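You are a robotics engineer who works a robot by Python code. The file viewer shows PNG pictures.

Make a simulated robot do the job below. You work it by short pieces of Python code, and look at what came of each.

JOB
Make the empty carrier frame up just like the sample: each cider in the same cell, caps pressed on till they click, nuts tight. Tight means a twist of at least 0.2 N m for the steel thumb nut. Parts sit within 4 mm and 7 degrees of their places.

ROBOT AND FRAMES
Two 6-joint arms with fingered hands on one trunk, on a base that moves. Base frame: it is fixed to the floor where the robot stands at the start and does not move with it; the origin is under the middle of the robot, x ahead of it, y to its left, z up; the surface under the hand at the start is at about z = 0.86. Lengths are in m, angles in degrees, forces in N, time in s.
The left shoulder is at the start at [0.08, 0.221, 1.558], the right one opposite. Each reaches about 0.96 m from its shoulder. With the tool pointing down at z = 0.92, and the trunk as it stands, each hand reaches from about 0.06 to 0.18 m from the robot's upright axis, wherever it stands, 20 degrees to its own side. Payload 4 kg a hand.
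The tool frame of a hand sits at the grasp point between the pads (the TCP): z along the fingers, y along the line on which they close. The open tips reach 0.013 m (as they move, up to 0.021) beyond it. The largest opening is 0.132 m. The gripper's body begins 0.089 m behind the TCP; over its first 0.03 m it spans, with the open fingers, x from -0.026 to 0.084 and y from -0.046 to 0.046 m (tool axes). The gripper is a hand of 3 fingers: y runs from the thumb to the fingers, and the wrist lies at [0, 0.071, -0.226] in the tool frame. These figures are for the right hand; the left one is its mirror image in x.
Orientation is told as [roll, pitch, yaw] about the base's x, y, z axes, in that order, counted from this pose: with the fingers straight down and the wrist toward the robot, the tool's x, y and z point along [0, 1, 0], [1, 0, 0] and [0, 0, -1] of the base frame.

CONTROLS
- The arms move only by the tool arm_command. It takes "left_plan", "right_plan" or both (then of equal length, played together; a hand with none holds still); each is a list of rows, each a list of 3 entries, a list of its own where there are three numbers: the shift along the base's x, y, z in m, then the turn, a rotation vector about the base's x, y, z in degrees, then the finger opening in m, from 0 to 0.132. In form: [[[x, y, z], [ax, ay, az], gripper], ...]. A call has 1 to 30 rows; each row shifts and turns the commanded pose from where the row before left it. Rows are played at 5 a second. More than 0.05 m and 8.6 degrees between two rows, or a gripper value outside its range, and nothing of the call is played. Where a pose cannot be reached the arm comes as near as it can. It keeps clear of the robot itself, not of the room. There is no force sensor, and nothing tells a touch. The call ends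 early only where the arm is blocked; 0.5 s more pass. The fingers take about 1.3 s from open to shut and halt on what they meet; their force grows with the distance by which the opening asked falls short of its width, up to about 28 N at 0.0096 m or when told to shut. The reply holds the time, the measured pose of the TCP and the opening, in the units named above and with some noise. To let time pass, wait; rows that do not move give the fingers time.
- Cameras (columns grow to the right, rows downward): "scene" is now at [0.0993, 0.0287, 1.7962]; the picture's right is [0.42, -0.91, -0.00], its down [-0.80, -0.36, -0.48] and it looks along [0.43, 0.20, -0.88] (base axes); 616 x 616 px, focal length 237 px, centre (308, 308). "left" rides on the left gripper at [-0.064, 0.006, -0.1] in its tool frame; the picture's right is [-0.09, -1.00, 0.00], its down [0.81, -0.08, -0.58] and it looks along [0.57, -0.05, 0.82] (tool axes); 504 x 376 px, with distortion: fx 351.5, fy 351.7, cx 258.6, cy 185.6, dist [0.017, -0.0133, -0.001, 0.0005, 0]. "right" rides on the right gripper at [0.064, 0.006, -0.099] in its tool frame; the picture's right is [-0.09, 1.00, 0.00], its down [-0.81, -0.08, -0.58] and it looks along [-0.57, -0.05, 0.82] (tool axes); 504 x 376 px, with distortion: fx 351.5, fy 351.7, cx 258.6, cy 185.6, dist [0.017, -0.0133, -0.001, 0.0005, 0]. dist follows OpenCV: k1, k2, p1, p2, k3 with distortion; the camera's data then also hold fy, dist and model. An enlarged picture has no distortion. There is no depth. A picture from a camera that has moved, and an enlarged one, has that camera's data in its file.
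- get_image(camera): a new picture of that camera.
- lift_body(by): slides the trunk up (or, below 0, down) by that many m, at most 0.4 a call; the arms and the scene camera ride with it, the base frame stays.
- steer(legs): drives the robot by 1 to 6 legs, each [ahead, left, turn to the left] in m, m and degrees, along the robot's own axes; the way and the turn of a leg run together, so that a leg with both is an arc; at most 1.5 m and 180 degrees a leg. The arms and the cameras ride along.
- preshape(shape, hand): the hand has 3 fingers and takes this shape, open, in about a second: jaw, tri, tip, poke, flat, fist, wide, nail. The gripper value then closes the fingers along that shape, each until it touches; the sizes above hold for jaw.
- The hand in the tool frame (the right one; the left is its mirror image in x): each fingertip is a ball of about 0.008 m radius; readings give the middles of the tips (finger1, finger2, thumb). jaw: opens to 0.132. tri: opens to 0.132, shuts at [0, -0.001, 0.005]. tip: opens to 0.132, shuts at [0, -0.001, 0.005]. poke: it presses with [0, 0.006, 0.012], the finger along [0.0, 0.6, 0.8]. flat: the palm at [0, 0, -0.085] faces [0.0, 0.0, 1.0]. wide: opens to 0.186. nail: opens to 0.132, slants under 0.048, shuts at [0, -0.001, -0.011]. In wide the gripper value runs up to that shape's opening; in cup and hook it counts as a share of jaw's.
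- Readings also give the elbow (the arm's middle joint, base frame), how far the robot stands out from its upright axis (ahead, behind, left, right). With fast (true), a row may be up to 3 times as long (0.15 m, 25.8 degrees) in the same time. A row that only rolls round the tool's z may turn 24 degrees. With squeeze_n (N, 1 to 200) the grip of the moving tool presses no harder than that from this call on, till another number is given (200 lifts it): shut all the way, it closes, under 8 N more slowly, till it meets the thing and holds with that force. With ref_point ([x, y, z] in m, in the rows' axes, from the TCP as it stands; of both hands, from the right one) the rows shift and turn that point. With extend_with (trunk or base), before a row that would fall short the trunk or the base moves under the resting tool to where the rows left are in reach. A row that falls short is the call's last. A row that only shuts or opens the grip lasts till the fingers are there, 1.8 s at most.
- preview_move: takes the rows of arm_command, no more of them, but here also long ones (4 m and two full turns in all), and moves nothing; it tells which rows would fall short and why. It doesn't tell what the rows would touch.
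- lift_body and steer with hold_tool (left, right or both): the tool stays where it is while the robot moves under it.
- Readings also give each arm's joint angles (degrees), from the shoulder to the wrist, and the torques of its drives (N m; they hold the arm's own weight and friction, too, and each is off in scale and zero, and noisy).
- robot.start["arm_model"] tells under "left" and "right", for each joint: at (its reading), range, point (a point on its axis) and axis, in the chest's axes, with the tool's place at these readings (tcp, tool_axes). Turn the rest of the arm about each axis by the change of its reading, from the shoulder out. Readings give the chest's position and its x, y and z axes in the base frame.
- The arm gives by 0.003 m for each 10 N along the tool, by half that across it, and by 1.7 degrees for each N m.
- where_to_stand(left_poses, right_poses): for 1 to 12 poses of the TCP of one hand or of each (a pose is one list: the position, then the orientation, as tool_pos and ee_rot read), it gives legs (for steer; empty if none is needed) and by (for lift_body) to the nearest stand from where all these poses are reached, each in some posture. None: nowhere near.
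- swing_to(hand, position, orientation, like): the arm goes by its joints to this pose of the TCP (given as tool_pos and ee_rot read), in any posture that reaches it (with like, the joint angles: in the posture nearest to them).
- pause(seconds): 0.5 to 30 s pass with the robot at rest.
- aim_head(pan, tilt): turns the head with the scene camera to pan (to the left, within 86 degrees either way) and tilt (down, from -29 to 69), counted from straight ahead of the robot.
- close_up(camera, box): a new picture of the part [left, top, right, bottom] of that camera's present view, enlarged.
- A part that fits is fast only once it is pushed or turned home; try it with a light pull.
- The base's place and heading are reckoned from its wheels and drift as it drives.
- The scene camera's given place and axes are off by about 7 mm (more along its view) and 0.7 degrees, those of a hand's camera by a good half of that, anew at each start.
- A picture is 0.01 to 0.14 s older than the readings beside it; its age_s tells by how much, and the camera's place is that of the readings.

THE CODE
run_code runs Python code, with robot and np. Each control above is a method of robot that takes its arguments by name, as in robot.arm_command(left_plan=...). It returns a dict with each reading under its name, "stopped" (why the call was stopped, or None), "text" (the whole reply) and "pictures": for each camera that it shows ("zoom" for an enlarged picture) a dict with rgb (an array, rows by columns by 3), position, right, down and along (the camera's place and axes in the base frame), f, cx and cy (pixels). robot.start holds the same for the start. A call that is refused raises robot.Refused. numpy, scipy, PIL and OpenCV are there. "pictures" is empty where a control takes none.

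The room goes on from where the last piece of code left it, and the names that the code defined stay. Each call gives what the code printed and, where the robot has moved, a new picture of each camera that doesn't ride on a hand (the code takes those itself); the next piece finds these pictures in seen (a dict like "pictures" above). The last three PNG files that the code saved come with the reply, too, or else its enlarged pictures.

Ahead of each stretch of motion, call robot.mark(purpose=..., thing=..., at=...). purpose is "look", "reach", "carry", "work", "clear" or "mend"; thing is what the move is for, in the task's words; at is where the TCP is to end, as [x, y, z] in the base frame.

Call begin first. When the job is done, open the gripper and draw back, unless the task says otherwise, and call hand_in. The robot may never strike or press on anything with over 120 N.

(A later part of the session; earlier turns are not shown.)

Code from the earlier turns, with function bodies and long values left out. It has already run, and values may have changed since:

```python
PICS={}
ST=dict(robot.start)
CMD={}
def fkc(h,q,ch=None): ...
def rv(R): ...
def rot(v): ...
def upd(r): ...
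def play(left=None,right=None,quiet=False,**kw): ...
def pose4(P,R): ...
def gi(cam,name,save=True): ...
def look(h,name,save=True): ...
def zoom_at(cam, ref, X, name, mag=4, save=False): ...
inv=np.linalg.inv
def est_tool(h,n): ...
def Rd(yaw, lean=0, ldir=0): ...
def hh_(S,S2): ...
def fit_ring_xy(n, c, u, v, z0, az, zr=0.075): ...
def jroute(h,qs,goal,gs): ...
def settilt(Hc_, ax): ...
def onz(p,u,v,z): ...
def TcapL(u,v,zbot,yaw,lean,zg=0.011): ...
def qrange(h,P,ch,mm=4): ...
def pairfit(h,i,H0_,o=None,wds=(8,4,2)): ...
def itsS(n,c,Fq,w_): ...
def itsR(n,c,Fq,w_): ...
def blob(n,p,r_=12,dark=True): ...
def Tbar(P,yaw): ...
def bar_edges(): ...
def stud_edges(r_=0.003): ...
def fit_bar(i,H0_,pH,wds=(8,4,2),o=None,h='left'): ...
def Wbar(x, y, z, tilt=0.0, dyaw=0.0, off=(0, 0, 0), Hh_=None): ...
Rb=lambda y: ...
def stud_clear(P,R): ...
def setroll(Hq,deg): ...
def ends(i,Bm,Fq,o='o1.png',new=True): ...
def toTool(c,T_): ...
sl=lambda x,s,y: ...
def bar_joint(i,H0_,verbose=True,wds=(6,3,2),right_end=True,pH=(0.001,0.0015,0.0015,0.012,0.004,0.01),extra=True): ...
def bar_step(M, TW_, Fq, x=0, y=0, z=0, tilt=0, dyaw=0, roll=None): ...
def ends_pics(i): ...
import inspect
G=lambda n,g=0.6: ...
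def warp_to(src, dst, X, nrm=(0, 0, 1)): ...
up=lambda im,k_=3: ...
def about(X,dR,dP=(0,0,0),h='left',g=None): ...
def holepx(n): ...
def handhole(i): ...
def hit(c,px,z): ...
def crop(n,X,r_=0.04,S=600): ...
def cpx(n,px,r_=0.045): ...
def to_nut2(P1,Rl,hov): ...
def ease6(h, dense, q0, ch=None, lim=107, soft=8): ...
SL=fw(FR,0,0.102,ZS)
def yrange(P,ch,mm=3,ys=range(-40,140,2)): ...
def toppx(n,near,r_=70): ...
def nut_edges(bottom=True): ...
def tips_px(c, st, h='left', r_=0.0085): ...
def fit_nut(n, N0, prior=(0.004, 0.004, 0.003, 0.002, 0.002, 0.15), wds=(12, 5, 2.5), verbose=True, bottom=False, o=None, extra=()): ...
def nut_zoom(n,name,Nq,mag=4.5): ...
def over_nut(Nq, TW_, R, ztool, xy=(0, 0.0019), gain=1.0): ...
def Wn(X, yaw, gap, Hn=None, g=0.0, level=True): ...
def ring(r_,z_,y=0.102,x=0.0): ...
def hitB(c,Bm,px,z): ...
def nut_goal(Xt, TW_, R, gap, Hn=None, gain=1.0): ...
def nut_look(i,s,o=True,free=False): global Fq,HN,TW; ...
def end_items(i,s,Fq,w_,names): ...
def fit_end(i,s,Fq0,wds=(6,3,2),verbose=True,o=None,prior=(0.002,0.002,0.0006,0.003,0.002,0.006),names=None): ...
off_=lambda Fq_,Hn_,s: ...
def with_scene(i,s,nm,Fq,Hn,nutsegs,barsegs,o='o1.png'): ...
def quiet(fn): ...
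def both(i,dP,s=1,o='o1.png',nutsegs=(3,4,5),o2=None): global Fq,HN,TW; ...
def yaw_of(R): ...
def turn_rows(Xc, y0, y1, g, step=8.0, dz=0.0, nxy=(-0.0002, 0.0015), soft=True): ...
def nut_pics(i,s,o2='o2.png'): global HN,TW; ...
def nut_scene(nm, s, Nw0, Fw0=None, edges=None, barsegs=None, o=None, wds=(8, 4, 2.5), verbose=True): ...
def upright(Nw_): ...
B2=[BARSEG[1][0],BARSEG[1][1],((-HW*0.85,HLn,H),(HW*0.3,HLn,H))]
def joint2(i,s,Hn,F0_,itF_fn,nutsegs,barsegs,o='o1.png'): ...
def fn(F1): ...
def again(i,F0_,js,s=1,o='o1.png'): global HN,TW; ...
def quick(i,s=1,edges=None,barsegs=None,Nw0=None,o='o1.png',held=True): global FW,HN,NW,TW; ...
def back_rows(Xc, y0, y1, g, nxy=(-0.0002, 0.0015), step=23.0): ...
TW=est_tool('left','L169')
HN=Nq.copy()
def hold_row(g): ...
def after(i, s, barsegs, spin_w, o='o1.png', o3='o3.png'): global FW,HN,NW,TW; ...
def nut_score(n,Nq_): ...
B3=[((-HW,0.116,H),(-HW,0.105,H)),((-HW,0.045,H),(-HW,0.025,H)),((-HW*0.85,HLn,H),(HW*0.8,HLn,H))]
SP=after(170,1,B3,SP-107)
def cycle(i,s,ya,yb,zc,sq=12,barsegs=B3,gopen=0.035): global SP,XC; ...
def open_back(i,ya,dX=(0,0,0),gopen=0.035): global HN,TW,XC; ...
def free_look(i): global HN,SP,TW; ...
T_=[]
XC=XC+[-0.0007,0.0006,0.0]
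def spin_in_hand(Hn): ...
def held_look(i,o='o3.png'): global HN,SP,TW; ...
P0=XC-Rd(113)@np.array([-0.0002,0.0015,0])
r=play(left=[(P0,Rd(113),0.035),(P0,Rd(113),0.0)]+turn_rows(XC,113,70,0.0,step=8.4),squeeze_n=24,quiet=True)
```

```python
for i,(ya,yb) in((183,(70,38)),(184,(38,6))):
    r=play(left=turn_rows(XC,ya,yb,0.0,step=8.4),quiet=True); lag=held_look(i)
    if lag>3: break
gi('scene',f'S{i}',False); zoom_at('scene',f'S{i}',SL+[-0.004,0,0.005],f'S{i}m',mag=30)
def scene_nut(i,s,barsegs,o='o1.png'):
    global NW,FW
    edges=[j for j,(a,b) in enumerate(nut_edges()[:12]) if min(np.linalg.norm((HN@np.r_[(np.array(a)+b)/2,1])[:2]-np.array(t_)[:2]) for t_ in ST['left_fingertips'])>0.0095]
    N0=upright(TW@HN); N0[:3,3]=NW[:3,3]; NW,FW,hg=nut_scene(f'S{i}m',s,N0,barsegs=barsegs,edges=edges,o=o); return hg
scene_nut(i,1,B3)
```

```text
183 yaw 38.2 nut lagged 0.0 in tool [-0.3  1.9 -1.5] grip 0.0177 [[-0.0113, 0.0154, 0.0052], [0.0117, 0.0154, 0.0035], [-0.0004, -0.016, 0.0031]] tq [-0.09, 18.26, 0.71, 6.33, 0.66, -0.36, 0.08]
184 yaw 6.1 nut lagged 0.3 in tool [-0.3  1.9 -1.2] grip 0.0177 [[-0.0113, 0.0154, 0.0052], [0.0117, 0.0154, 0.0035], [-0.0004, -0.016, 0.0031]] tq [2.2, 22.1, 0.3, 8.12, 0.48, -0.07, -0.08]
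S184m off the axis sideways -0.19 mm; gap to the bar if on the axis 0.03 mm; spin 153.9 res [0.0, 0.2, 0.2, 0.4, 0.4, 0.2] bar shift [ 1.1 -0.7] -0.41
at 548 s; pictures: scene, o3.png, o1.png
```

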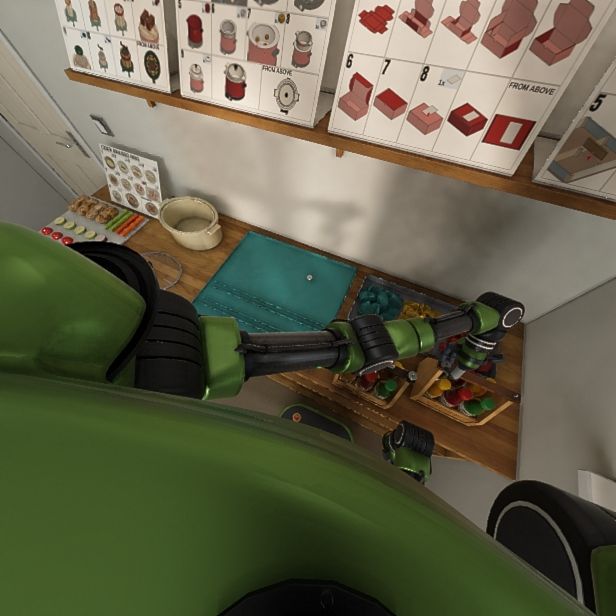

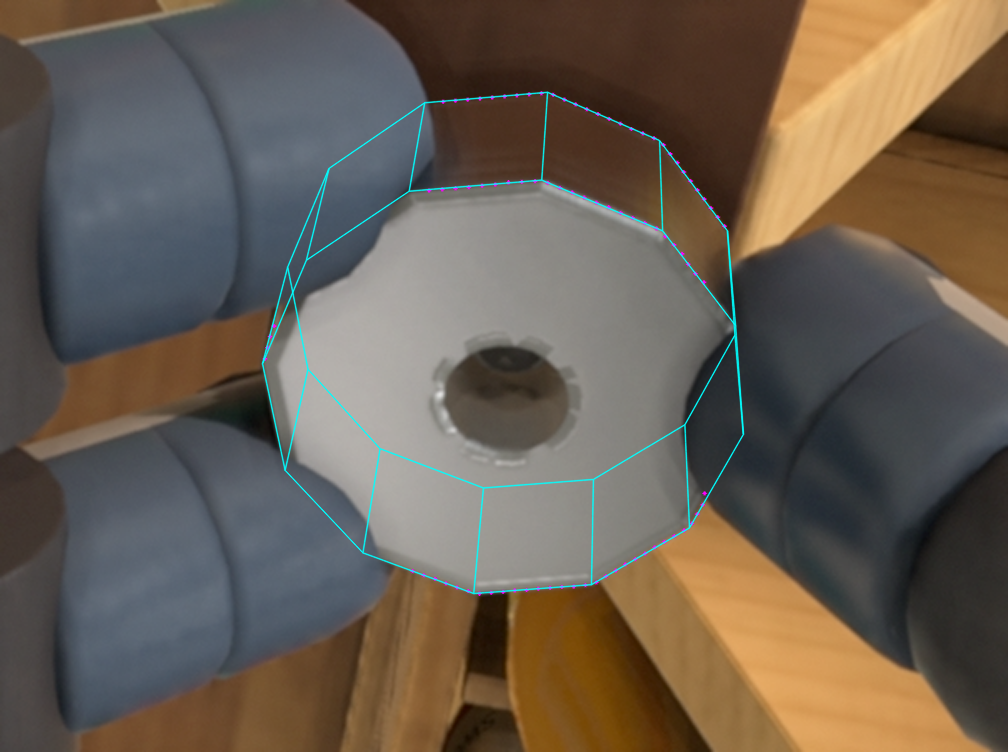

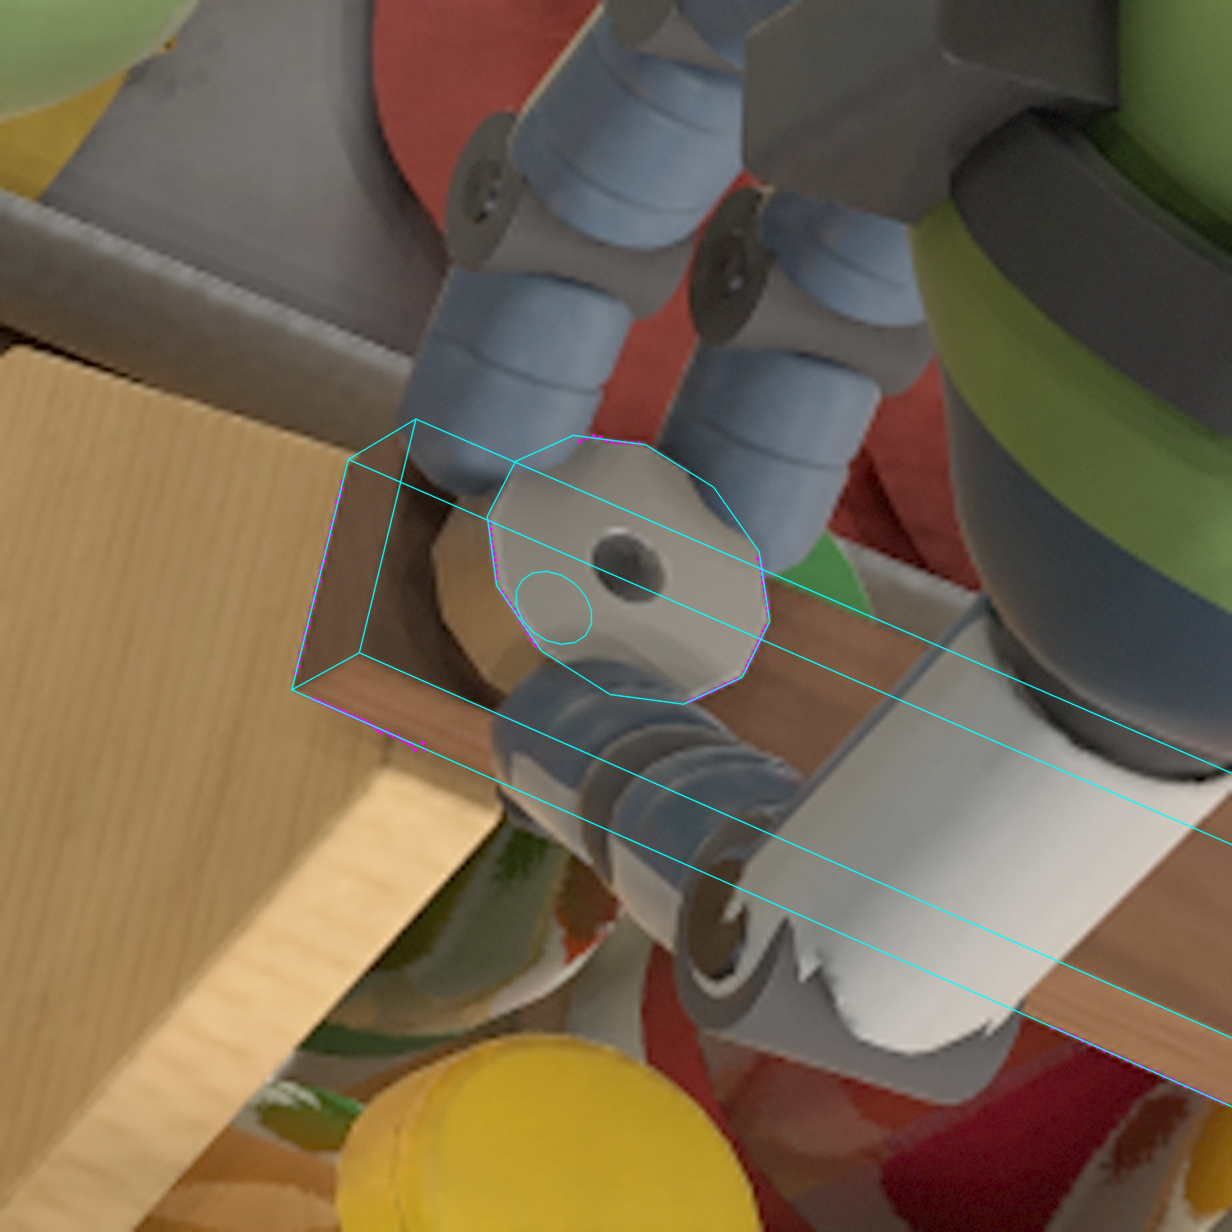

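```python
open_back(185,113,dX=(0,-0.0002,-0.0003))
r=play(left=[hold_row(0.0)]+turn_rows(XC,113,80,0.0,step=8.4),squeeze_n=24,quiet=True); lag=held_look(186)
if lag<3: r=play(left=turn_rows(XC,80,52,0.0,step=8.4),quiet=True); lag=held_look(187)
```

```text
L185 tcp [ 0.5209 -0.0918  1.1054] err mm [1.1 2.3 2.3] rot [-0.03 -0.04 -0.11]
shift mm [-0.1 -0.4 -1.1] turn [ 0.19  0.16 -0.03] sd [0.  0.  0.1] [0.12 0.13 0.22] res px [0.33, 0.37, 0.23, 0.11, 0.08, 0.05, 0.04, 0.11, 0.1, 0.05, 0.12, 0.43, 0.16, 0.05, 0.19]
nut in tool [-0.42  1.67  0.12] world [ 0.5215 -0.0904  1.1057] spin change -0.0 tq [0.75, 14.54, -0.14, 7.28, 0.23, 0.22, 0.11]
186 yaw 80.1 nut lagged 7.7 in tool [0.6 1.3 1.3] grip 0.019 [[-0.0116, 0.0153, 0.0043], [0.0119, 0.0141, 0.0048], [0.0003, -0.0159, 0.0031]] tq [1.75, 16.74, 0.33, 6.87, 0.08, 0.31, -0.32]
at 553 s; pictures: scene, o1.png, o3.png
```

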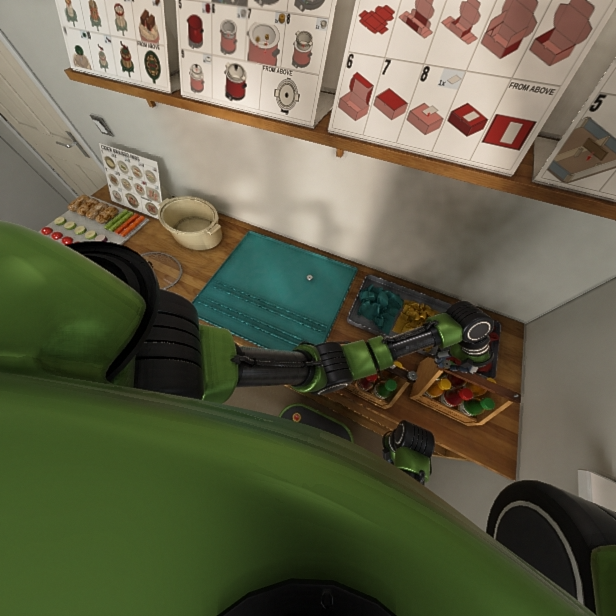

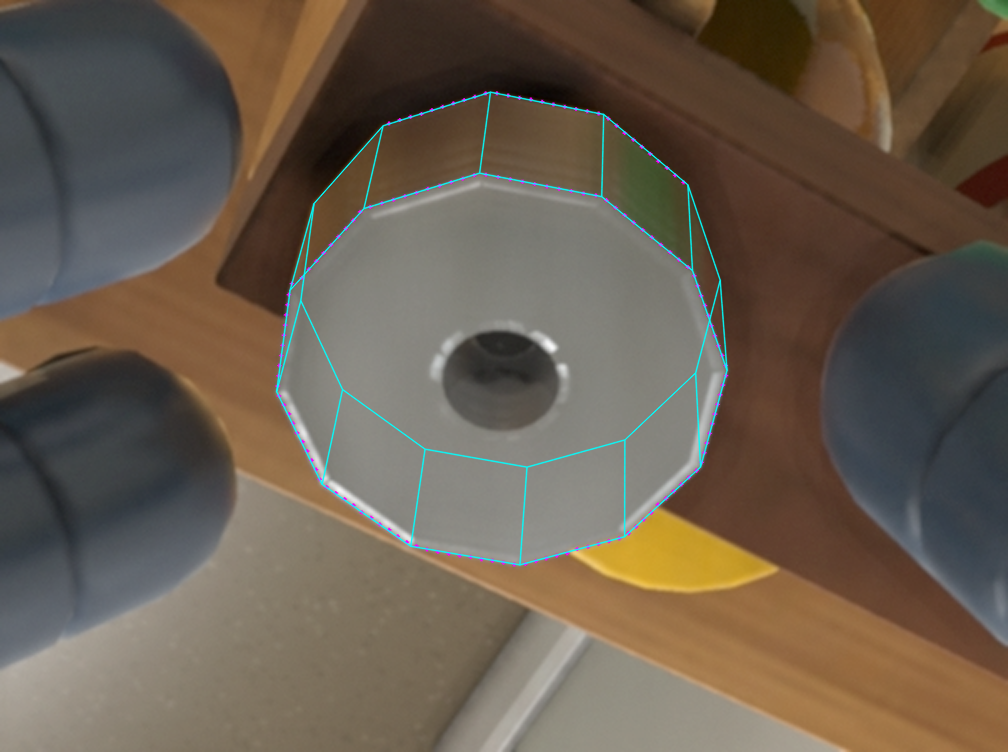

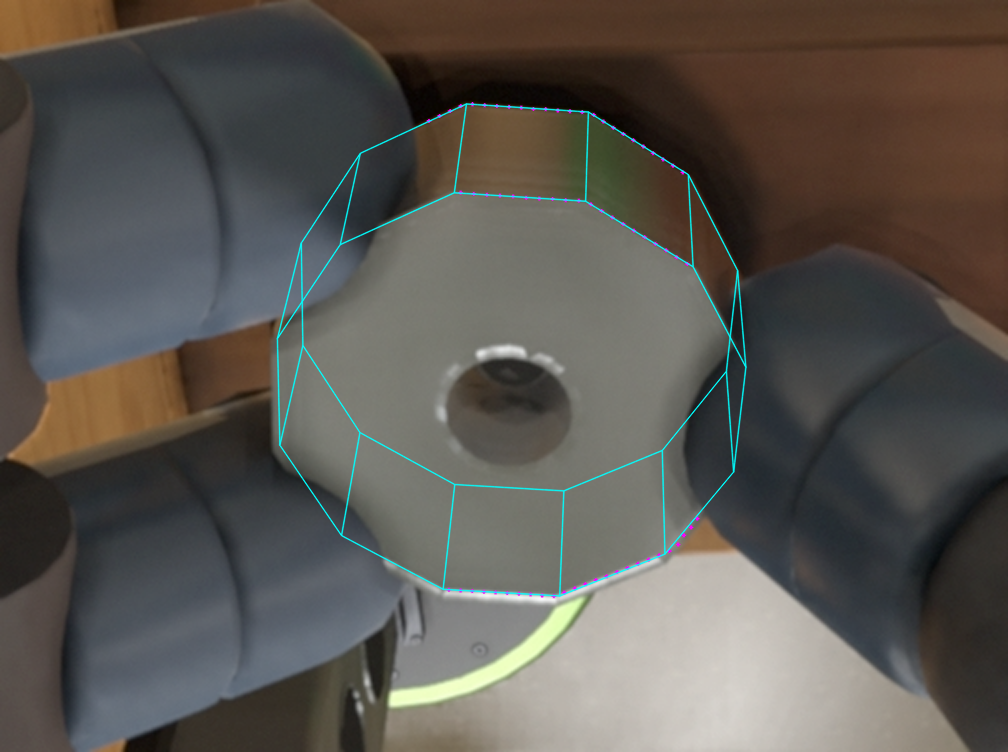

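```python
r=play(left=turn_rows(XC,80,58,0.0,step=8.4),quiet=True); lag=held_look(187)
gi('scene','S187',False); zoom_at('scene','S187',SL+[-0.004,0,0.005],'S187m',mag=30); scene_nut(187,1,B2)
```

```text
187 yaw 58.3 nut lagged -1.5 in tool [-0.4  1.4 -0.3] grip 0.0187 [[-0.0116, 0.0153, 0.0043], [0.0119, 0.0141, 0.0048], [-0.0002, -0.0166, 0.0031]] tq [0.05, 16.98, 0.32, 6.95, 0.93, 0.17, -0.01]
S187m off the axis sideways -0.31 mm; gap to the bar if on the axis -0.22 mm; spin 107.6 res [0.4, 0.2, 0.2, 0.2, 0.4, 0.4] bar shift [ 1.  -0.5] -0.43
at 554 s; pictures: scene, o3.png, o1.png
```

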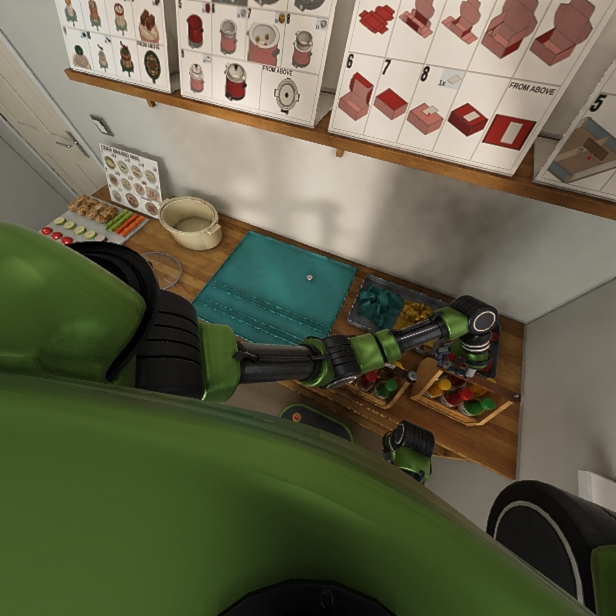

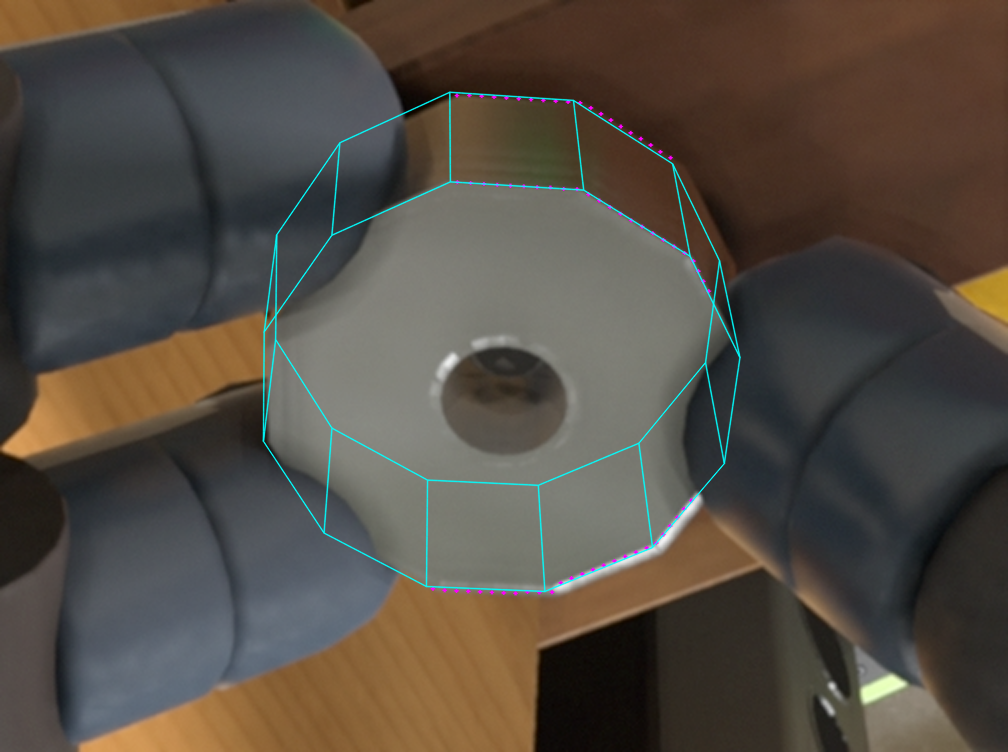

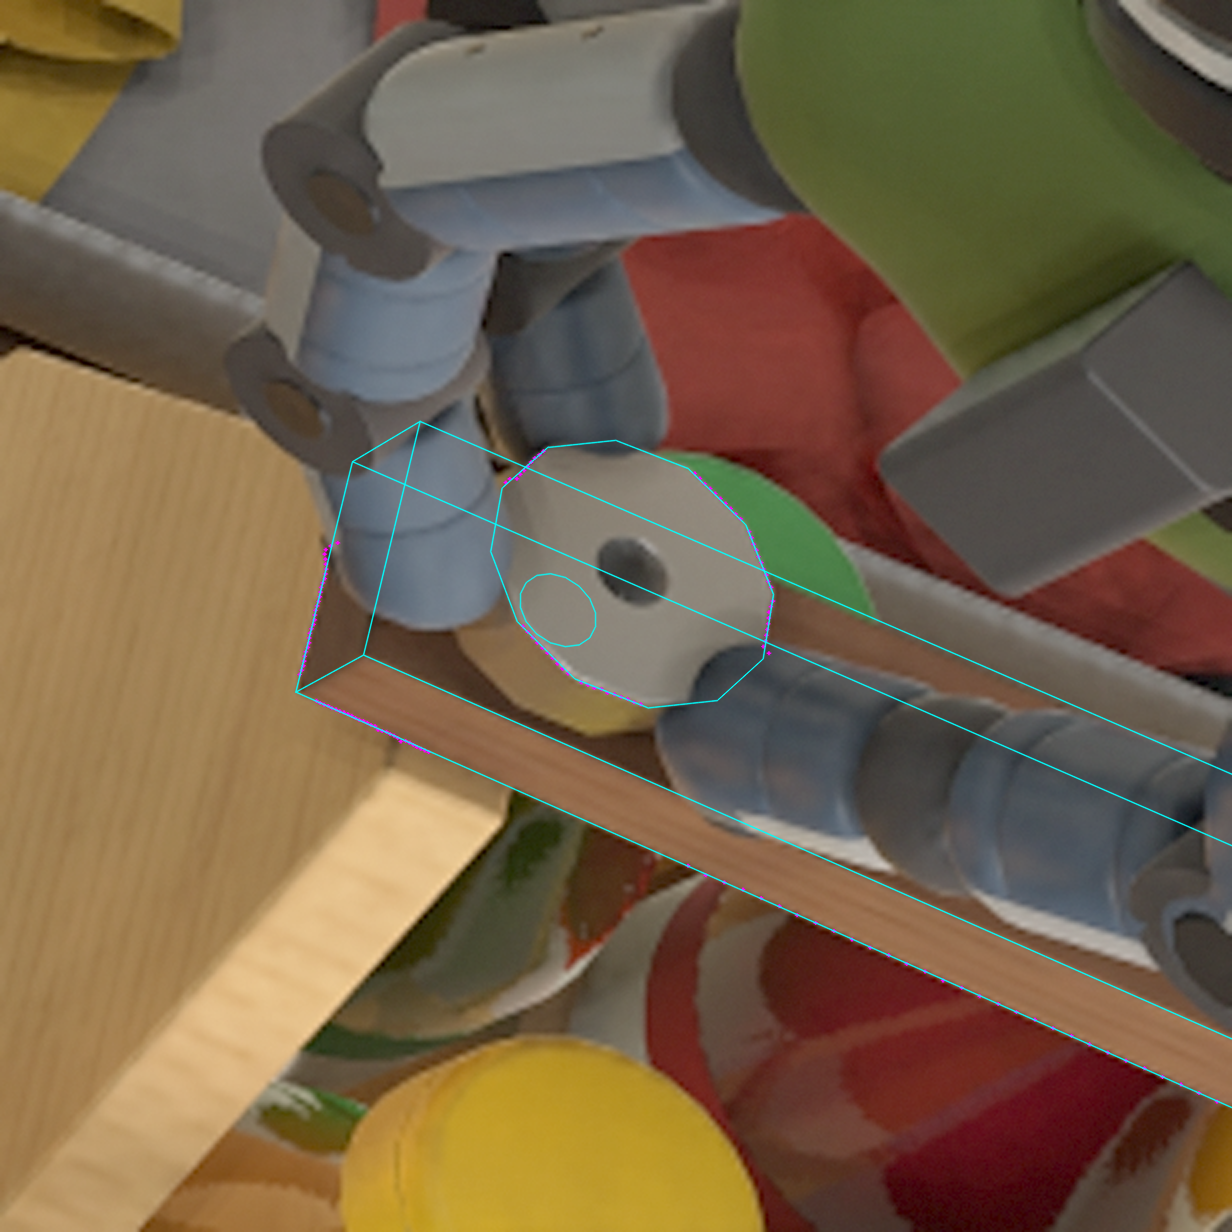

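```python
HN[:3,:3]=(inv(TW)@pose4([0,0,0],rot([0,0,SP])))[:3,:3]
for i,(ya,yb) in((188,(58,32)),(189,(32,6))):
    r=play(left=turn_rows(XC,ya,yb,0.0,step=8.4),quiet=True); lag=held_look(i); print(np.round((TW[:3,3]-CMD['left'][0])*1000,1),np.round(rv(TW[:3,:3]@CMD['left'][1].T),2))
    if lag>3: break
gi('scene',f'S{i}',False); zoom_at('scene',f'S{i}',SL+[-0.004,0,0.005],f'S{i}m',mag=30); scene_nut(i,1,B3)
```

```text
188 yaw 32.3 nut lagged 1.9 in tool [-0.4  1.4 -0.9] grip 0.0188 [[-0.0116, 0.0153, 0.0043], [0.0119, 0.0141, 0.0048], [0.0006, -0.0156, 0.0029]] tq [-0.22, 19.18, -0.1, 7.28, 0.8, 0.29, -0.27]
[1.9 1.5 1.9] [0.08 0.22 0.33]
189 yaw 6.2 nut lagged 0.8 in tool [-0.4  1.3 -0.6] grip 0.0187 [[-0.0116, 0.0153, 0.0043], [0.0123, 0.0145, 0.0055], [0.0006, -0.0156, 0.0029]] tq [-1.36, 20.58, -0.2, 7.18, 1.16, 0.01, -0.18]
[1.9 1.9 1.8] [-0.11  0.29  0.25]
S189m off the axis sideways -0.21 mm; gap to the bar if on the axis -0.30 mm; spin 56.0 res [0.2, 0.3, 0.5, 0.2, 0.5, 0.3] bar shift [ 1.  -0.8] -0.46
at 557 s; pictures: scene, o3.png, o1.png
```

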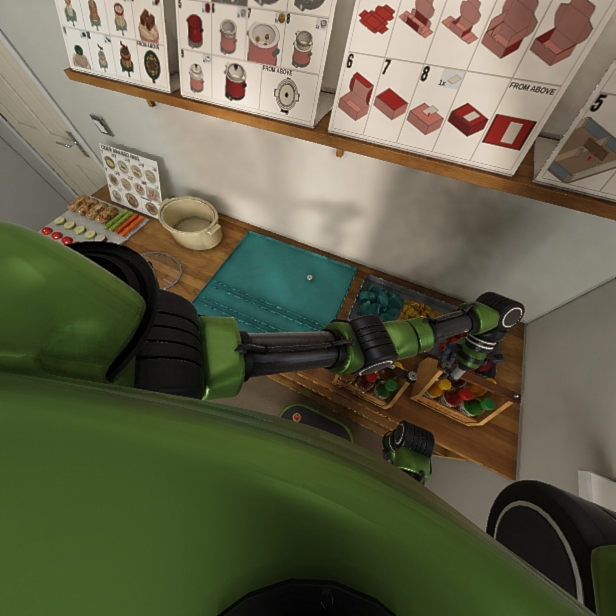

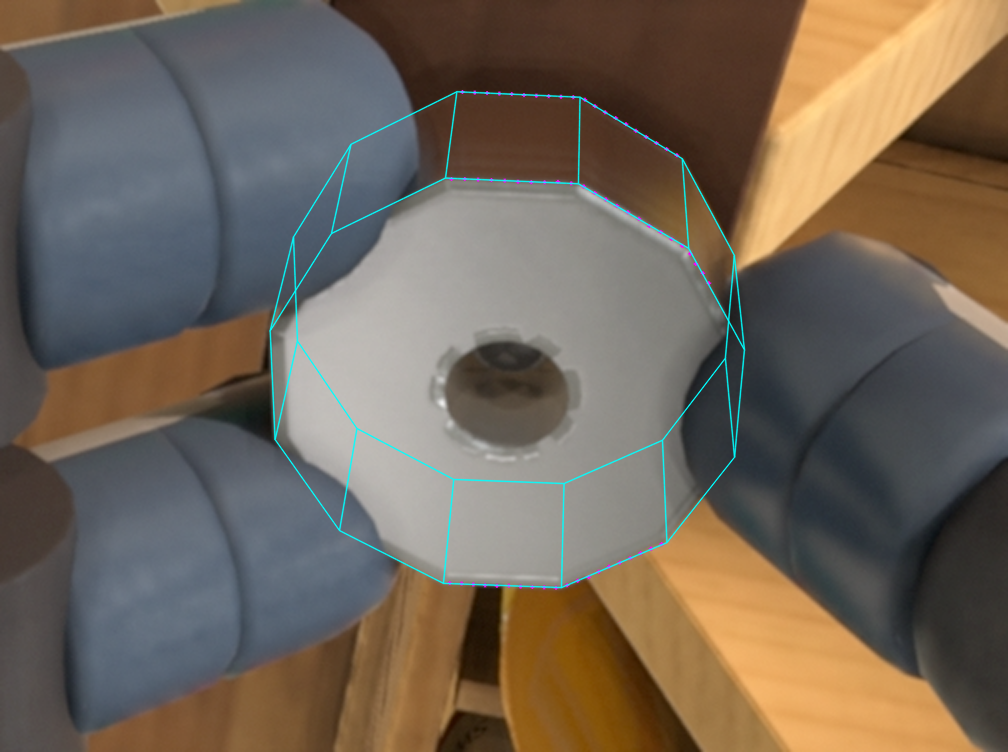

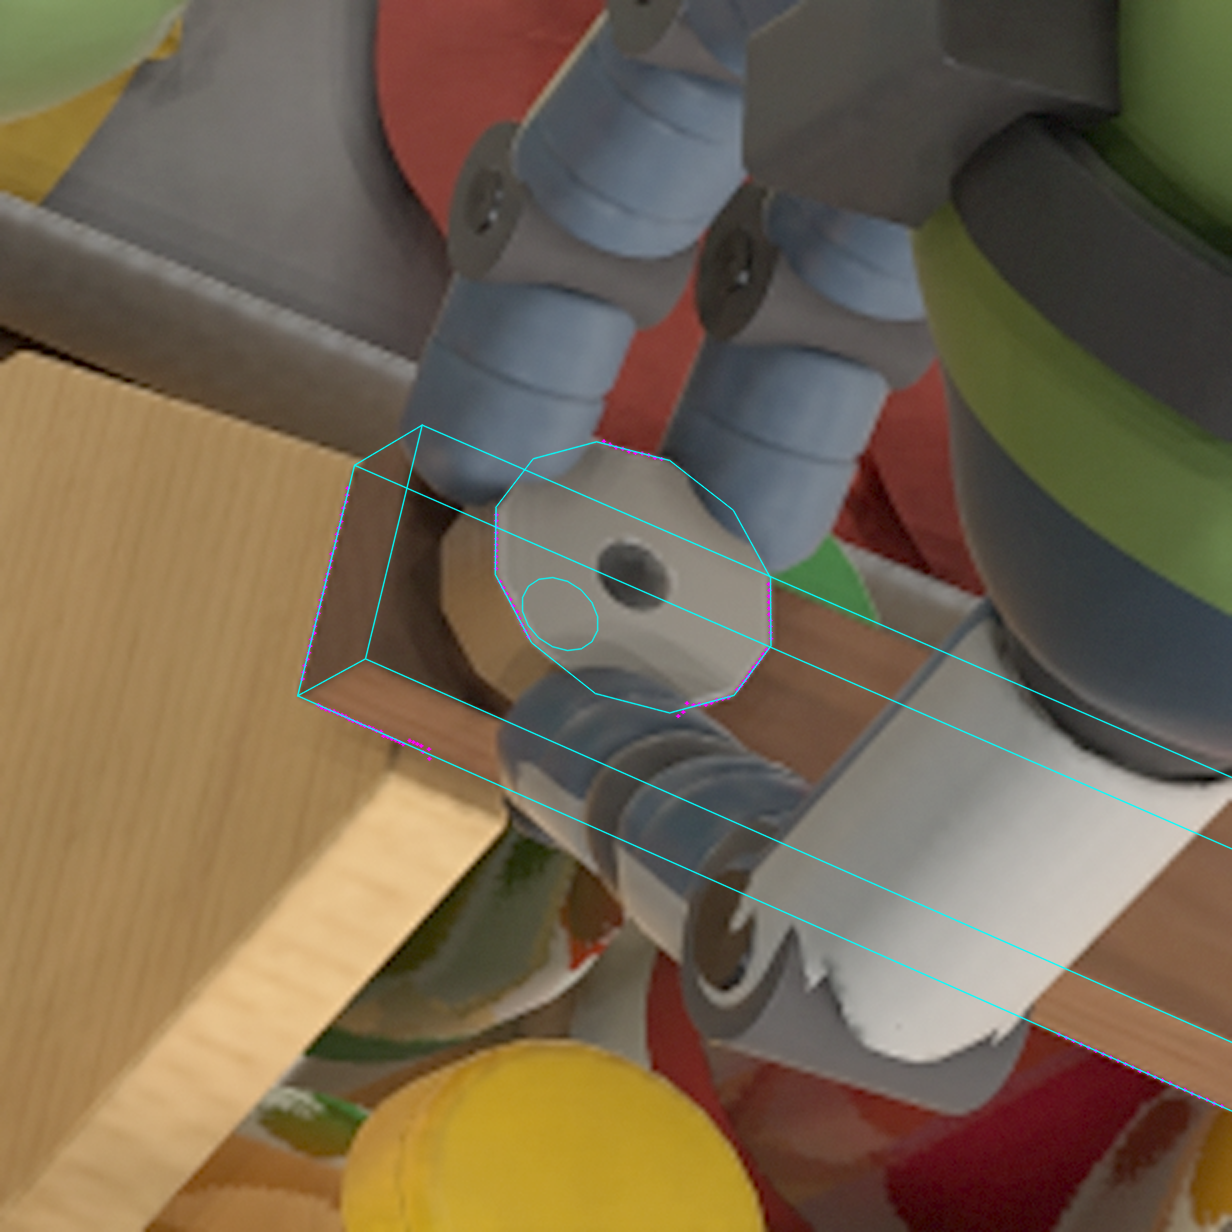

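```python
def wrenchJ(q,h='left'):
    P,R,_=fkc(h,q); J=[]
    for e in np.eye(7): P2,R2,_=fkc(h,q+1e-3*e); J.append(np.r_[(P2-P),np.radians(rv(R2@R.T))]/np.radians(1e-3))
    return np.array(J)
TQ={i:(np.array(PICS[f'L{i}']['ST']['left_joint angles']),np.array(PICS[f'L{i}']['ST']['left_joint torques'])) for i in list(range(170,181))+[184,189]}
base=np.mean([TQ[i][1] for i in range(170,181)],0); idx=[0,1,3,4,5,6]; sg=np.array([0.35,0.4,0.25,0.13,0.13,0.12])
def twist(q,t_,base):
    J=wrenchJ(q)[idx]; A=np.vstack([J/sg[:,None],np.diag([1/8,1/8,1/8,1/0.08,1/0.08,1/2])]); x=np.linalg.lstsq(A,np.r_[(t_-base)[idx]/sg,np.zeros(6)],rcond=None)[0]; return x,np.sqrt(np.linalg.inv(A.T@A)[5,5])
print(np.round(wrenchJ(TQ[189][0])[idx],2))
for i,(q,t_) in TQ.items(): x,sd=twist(q,t_,base); print(i,np.round(x,2),round(sd,2))
```

```text
[[ 0.5   0.36  0.   -0.   -0.    1.  ]
 [ 0.31 -0.36  0.61 -0.75 -0.66 -0.  ]
 [ 0.17 -0.2   0.3  -0.75 -0.66 -0.  ]
 [-0.17 -0.15  0.06 -0.66  0.75 -0.02]
 [ 0.12 -0.18 -0.03 -0.63 -0.53  0.57]
 [-0.01  0.09 -0.    0.64  0.07  0.77]]
170 [-0.15 -2.31 -0.14  0.02 -0.02 -0.13] 0.14
171 [-0.42 -1.34  0.15  0.01 -0.01 -0.08] 0.14
172 [-0.69 -2.9   0.72 -0.    0.   -0.04] 0.14
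173 [-0.58  0.7   0.95  0.   -0.01  0.09] 0.14
174 [-0.53 -0.09  0.51  0.   -0.01 -0.04] 0.14
175 [ 1.06  0.59 -0.84 -0.01  0.01  0.05] 0.14
176 [ 1.3   1.21 -0.56 -0.04  0.02  0.  ] 0.14
177 [-0.2  -0.02  0.36  0.01  0.    0.01] 0.14
178 [ 0.89  1.27 -1.61 -0.01 -0.    0.07] 0.14
179 [ 0.    0.01 -1.52  0.    0.01 -0.04] 0.14
180 [-0.7   2.87  1.96  0.02 -0.    0.1 ] 0.14
184 [ 0.97 -1.14  4.09 -0.08  0.07  0.08] 0.14
189 [-3.06 -3.87  1.68 -0.01  0.02  0.08] 0.14
at 557 s; pictures: none, as the robot has not moved
```

```python
open_back(190,113,dX=(0.0,0.0002,-0.0012))
r=play(left=[hold_row(0.0)]+turn_rows(XC,113,80,0.0,step=8.4),squeeze_n=24,quiet=True); lag=held_look(191)
r=play(left=turn_rows(XC,80,55,0.0,step=8.4),quiet=True); lag=held_look(192); print(np.round((TW[:3,3]-CMD['left'][0])*1000,1),np.round(rv(TW[:3,:3]@CMD['left'][1].T),2))
gi('scene','S192',False); zoom_at('scene','S192',SL+[-0.004,0,0.005],'S192m',mag=30); scene_nut(192,1,B2)
```

```text
L190 tcp [ 0.521  -0.0918  1.1043] err mm [1.2 2.1 2.4] rot [ 0.3  -0.22  0.04]
shift mm [ 0.3 -0.9 -0. ] turn [-0.16  0.05 -0.08] sd [0.  0.  0.1] [0.13 0.11 0.21] res px [0.03, 0.67, 0.86, 0.6, 0.38, 0.41, 0.2, 0.08, 0.06, 0.04, 0.13, 0.18, 0.4, 0.22, 0.04, 0.1]
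nut in tool [-0.77  0.89 -0.99] world [ 0.5215 -0.0909  1.106 ] spin change -0.1 tq [0.06, 14.13, 0.4, 6.82, 0.18, 0.16, -0.05]
191 yaw 80.4 nut lagged 3.9 in tool [-0.5  1.2  0.5] grip 0.0169 [[-0.0118, 0.016, 0.0042], [0.0122, 0.014, 0.0038], [-0.0004, -0.0175, 0.0045]] tq [3.25, 16.99, 0.04, 7.64, -0.24, 0.34, -0.32]
192 yaw 55.2 nut lagged 1.8 in tool [-0.6  1.4 -0.1] grip 0.0169 [[-0.0118, 0.016, 0.0042], [0.0122, 0.014, 0.0038], [-0.0004, -0.0175, 0.0045]] tq [1.83, 17.88, 0.33, 8.08, 0.57, 0.3, -0.25]
[1.6 2.3 2.9] [-0.    0.12  0.2 ]
S192m off the axis sideways -0.34 mm; gap to the bar if on the axis -0.45 mm; spin 4.8 res [0.2, 0.2, 0.6, 0.3, 0.2, 0.1, 0.2] bar shift [ 1.5 -0.3] -0.53
at 564 s; pictures: scene, o3.png, o1.png
```

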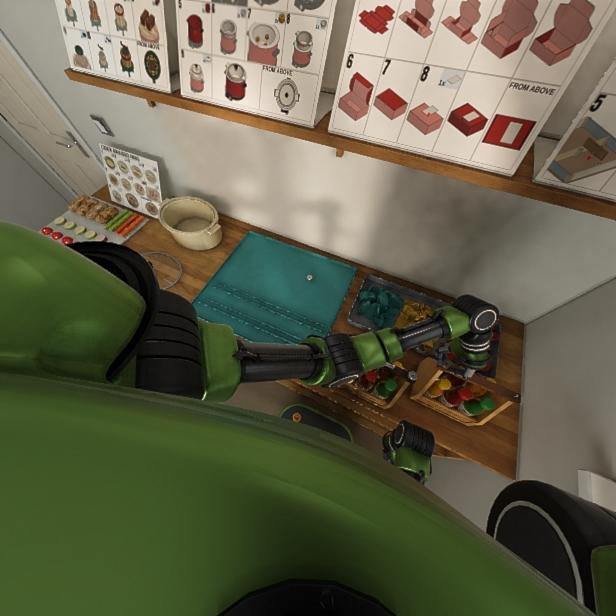

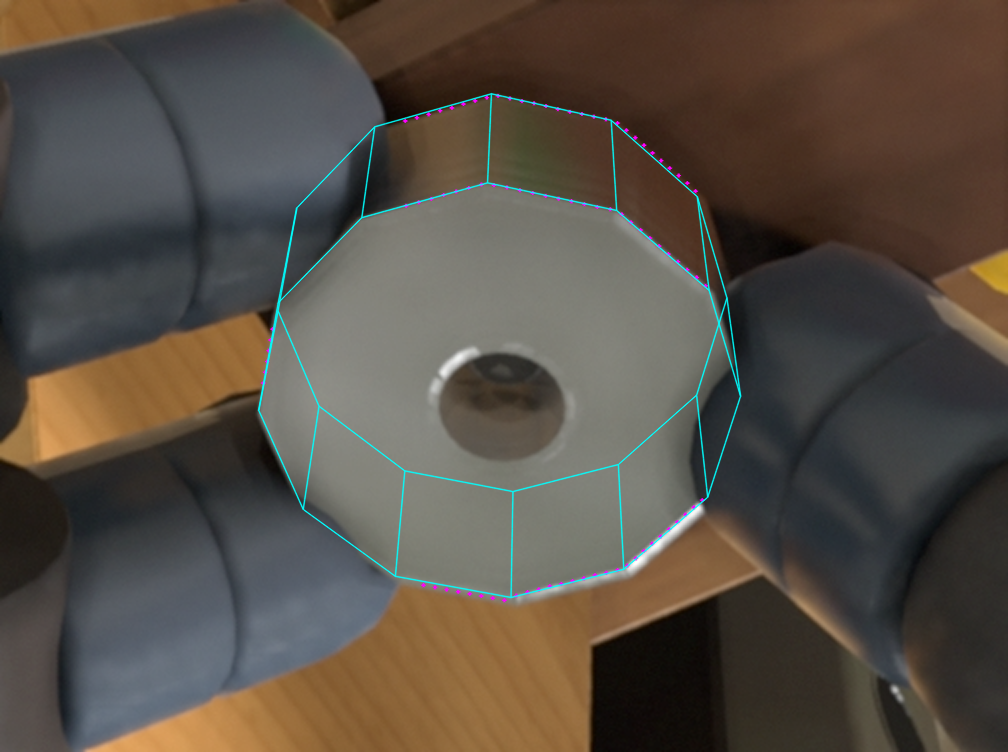

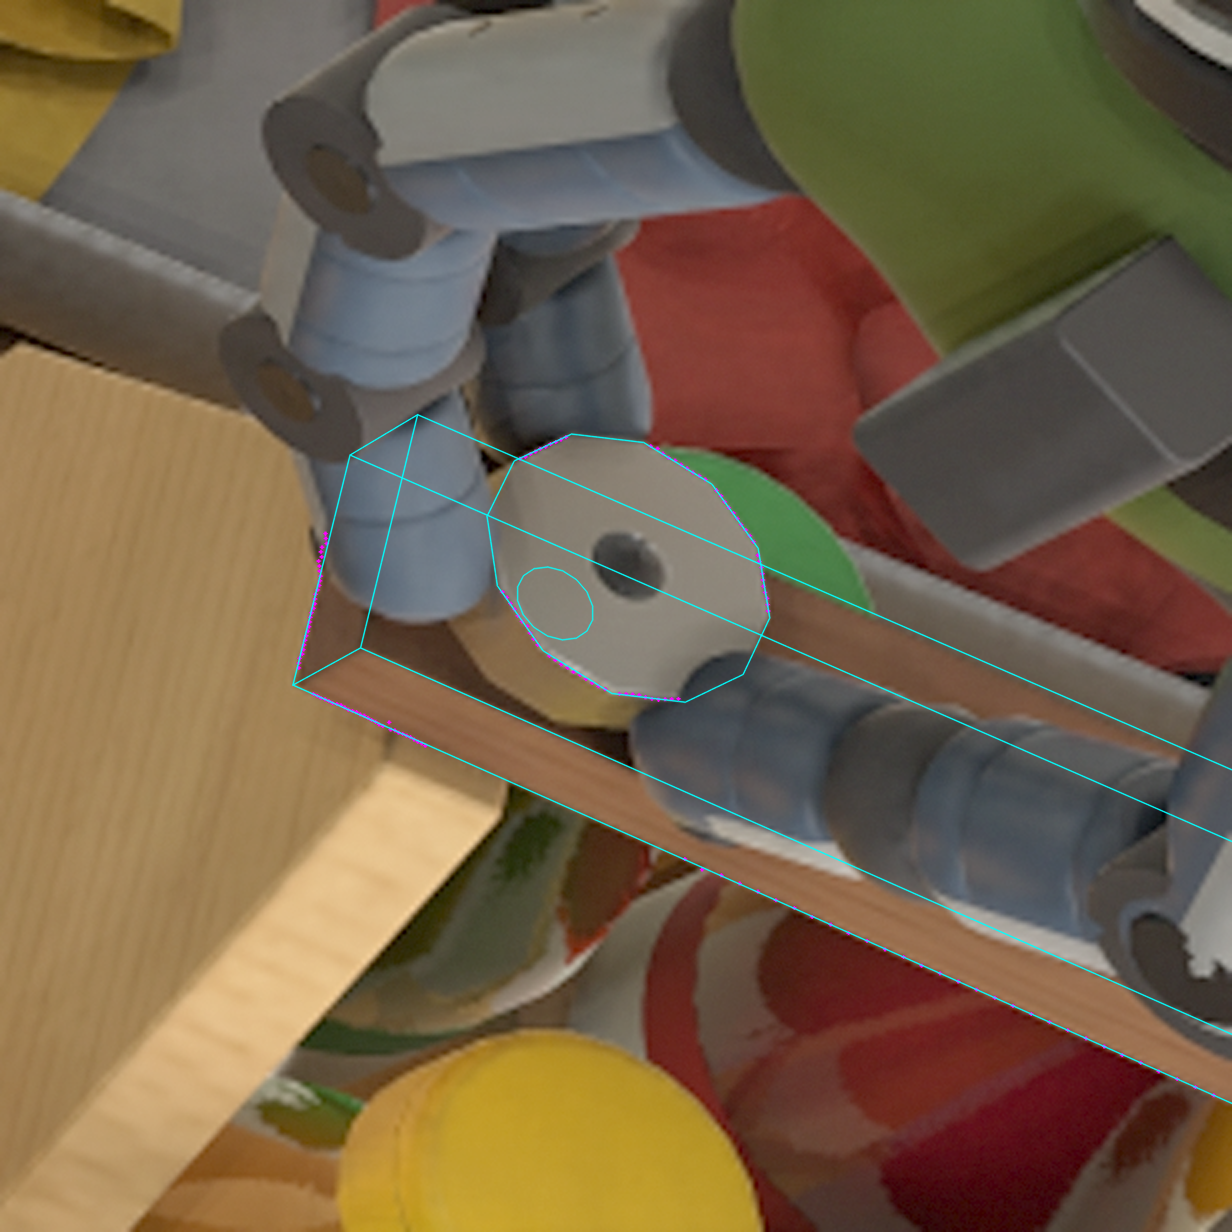

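```python
XC=XC+[-0.0003,-0.0003,-0.0002]
for i,(ya,yb) in((193,(55,30)),(194,(30,6))):
    r=play(left=turn_rows(XC,ya,yb,0.0,step=8.4),quiet=True); lag=held_look(i); print(np.round((TW[:3,3]-CMD['left'][0])*1000,1),np.round(rv(TW[:3,:3]@CMD['left'][1].T),2))
    if lag>8: break
gi('scene',f'S{i}',False); zoom_at('scene',f'S{i}',SL+[-0.004,0,0.005],f'S{i}m',mag=30); scene_nut(i,1,B3)
if i==194: print(np.round(twist(np.array(ST['left_joint angles']),np.array(ST['left_joint torques']),base)[0],2))
```

```text
193 yaw 30.3 nut lagged 6.6 in tool [-1.4  1.4 -1.6] grip 0.0167 [[-0.0118, 0.016, 0.0042], [0.0123, 0.0125, 0.004], [0.0002, -0.0162, 0.0027]] tq [-0.6, 19.78, 0.11, 7.83, 0.95, 0.21, -0.47]
[1.7 3.5 2.7] [0.12 0.12 0.32]
194 yaw 6.4 nut lagged 9.7 in tool [-1.9  1.7 -1.9] grip 0.0166 [[-0.0118, 0.016, 0.0042], [0.0123, 0.0125, 0.004], [0.0002, -0.0162, 0.0027]] tq [-2.18, 20.77, 0.16, 7.36, 1.06, 0.12, -0.6]
[2.2 3.6 2.3] [0.03 0.46 0.42]
S194m off the axis sideways -0.18 mm; gap to the bar if on the axis -0.43 mm; spin -28.3 res [0.4, 0.5, 0.2, 0.0, 0.3, 0.1] bar shift [ 1.6 -0.6] -0.64
[-2.32 -5.23  0.81  0.01 -0.01 -0.36]
at 567 s; pictures: scene, o3.png, o1.png
```

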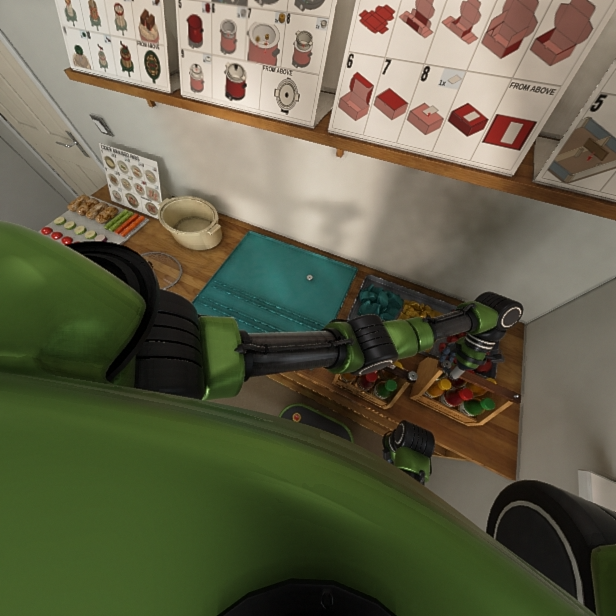

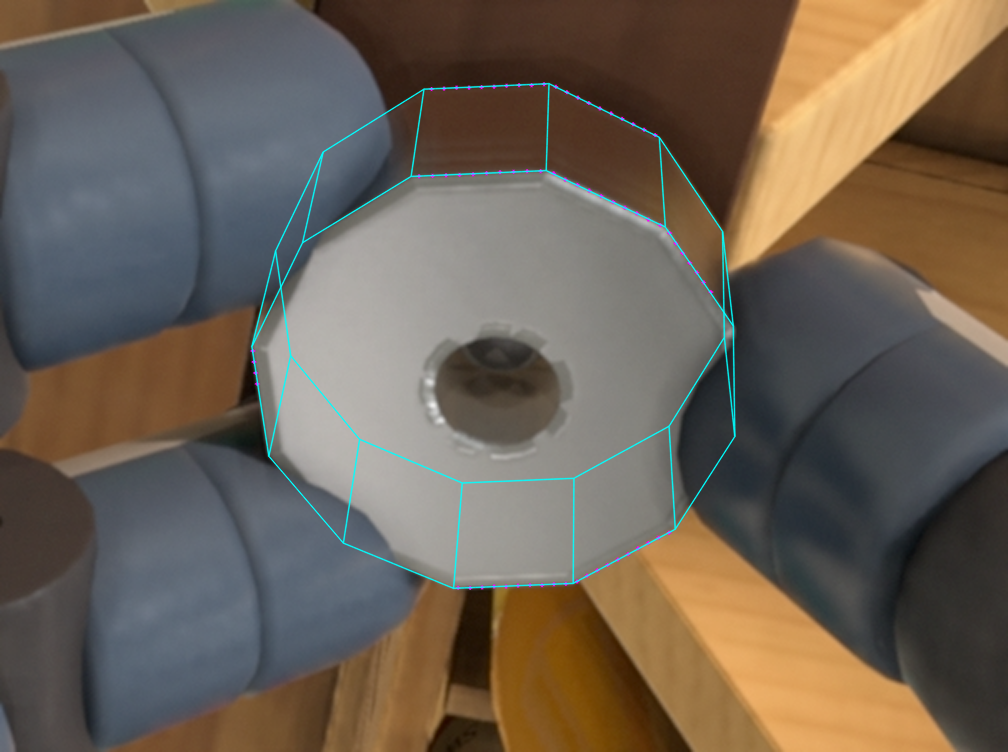

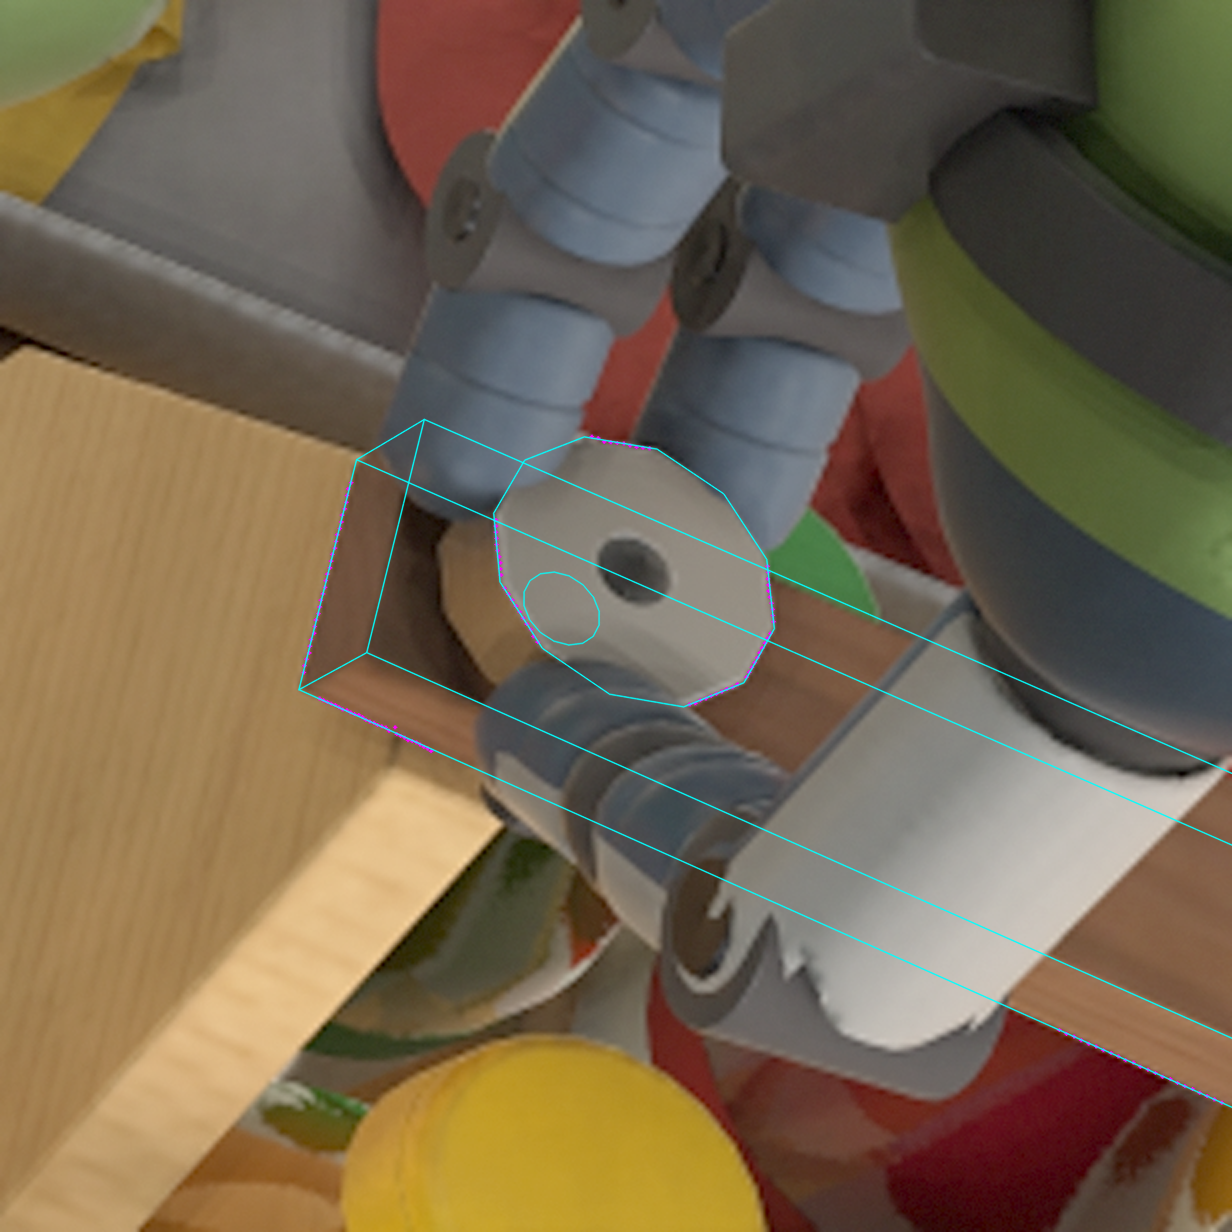

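```python
W_=[]
for j in range(5):
    r=robot.pause(seconds=0.5); upd(r); x,sd=twist(np.array(ST['left_joint angles']),np.array(ST['left_joint torques']),base); W_.append(x); print(r['clock'],ST['left_joint torques'],np.round(x,2))
print(np.round(np.mean(W_,0),2),np.round(np.std(W_,0),2)); held_look(195)
```

```text
567.2 [-1.21, 20.17, 0.07, 8.15, 1.36, 0.03, -0.58] [-2.4  -4.58  1.79 -0.08  0.04 -0.24]
567.7 [-1.64, 20.42, 0.03, 7.3, 1.38, 0.05, -0.55] [-2.9  -4.83  1.08 -0.05  0.04 -0.21]
568.2 [-1.45, 20.35, 0.37, 7.44, 1.35, 0.07, -0.59] [-2.58 -4.82  1.04 -0.06  0.05 -0.25]
568.7 [-2.04, 20.48, 0.11, 7.69, 1.39, 0.08, -0.58] [-3.   -5.23  1.39 -0.04  0.02 -0.25]
569.2 [-1.92, 20.55, 0.38, 7.26, 1.41, 0.03, -0.58] [-3.11 -5.01  1.15 -0.04  0.04 -0.25]
[-2.8  -4.89  1.29 -0.05  0.04 -0.24] [0.27 0.22 0.28 0.02 0.01 0.01]
195 yaw 6.3 nut lagged 0.0 in tool [-2.   1.7 -1.9] grip 0.0166 [[-0.0118, 0.016, 0.0042], [0.0123, 0.0125, 0.004], [0.0002, -0.0162, 0.0027]] tq [-1.92, 20.55, 0.38, 7.26, 1.41, 0.03, -0.58]
at 569 s; pictures: scene, o3.png
```

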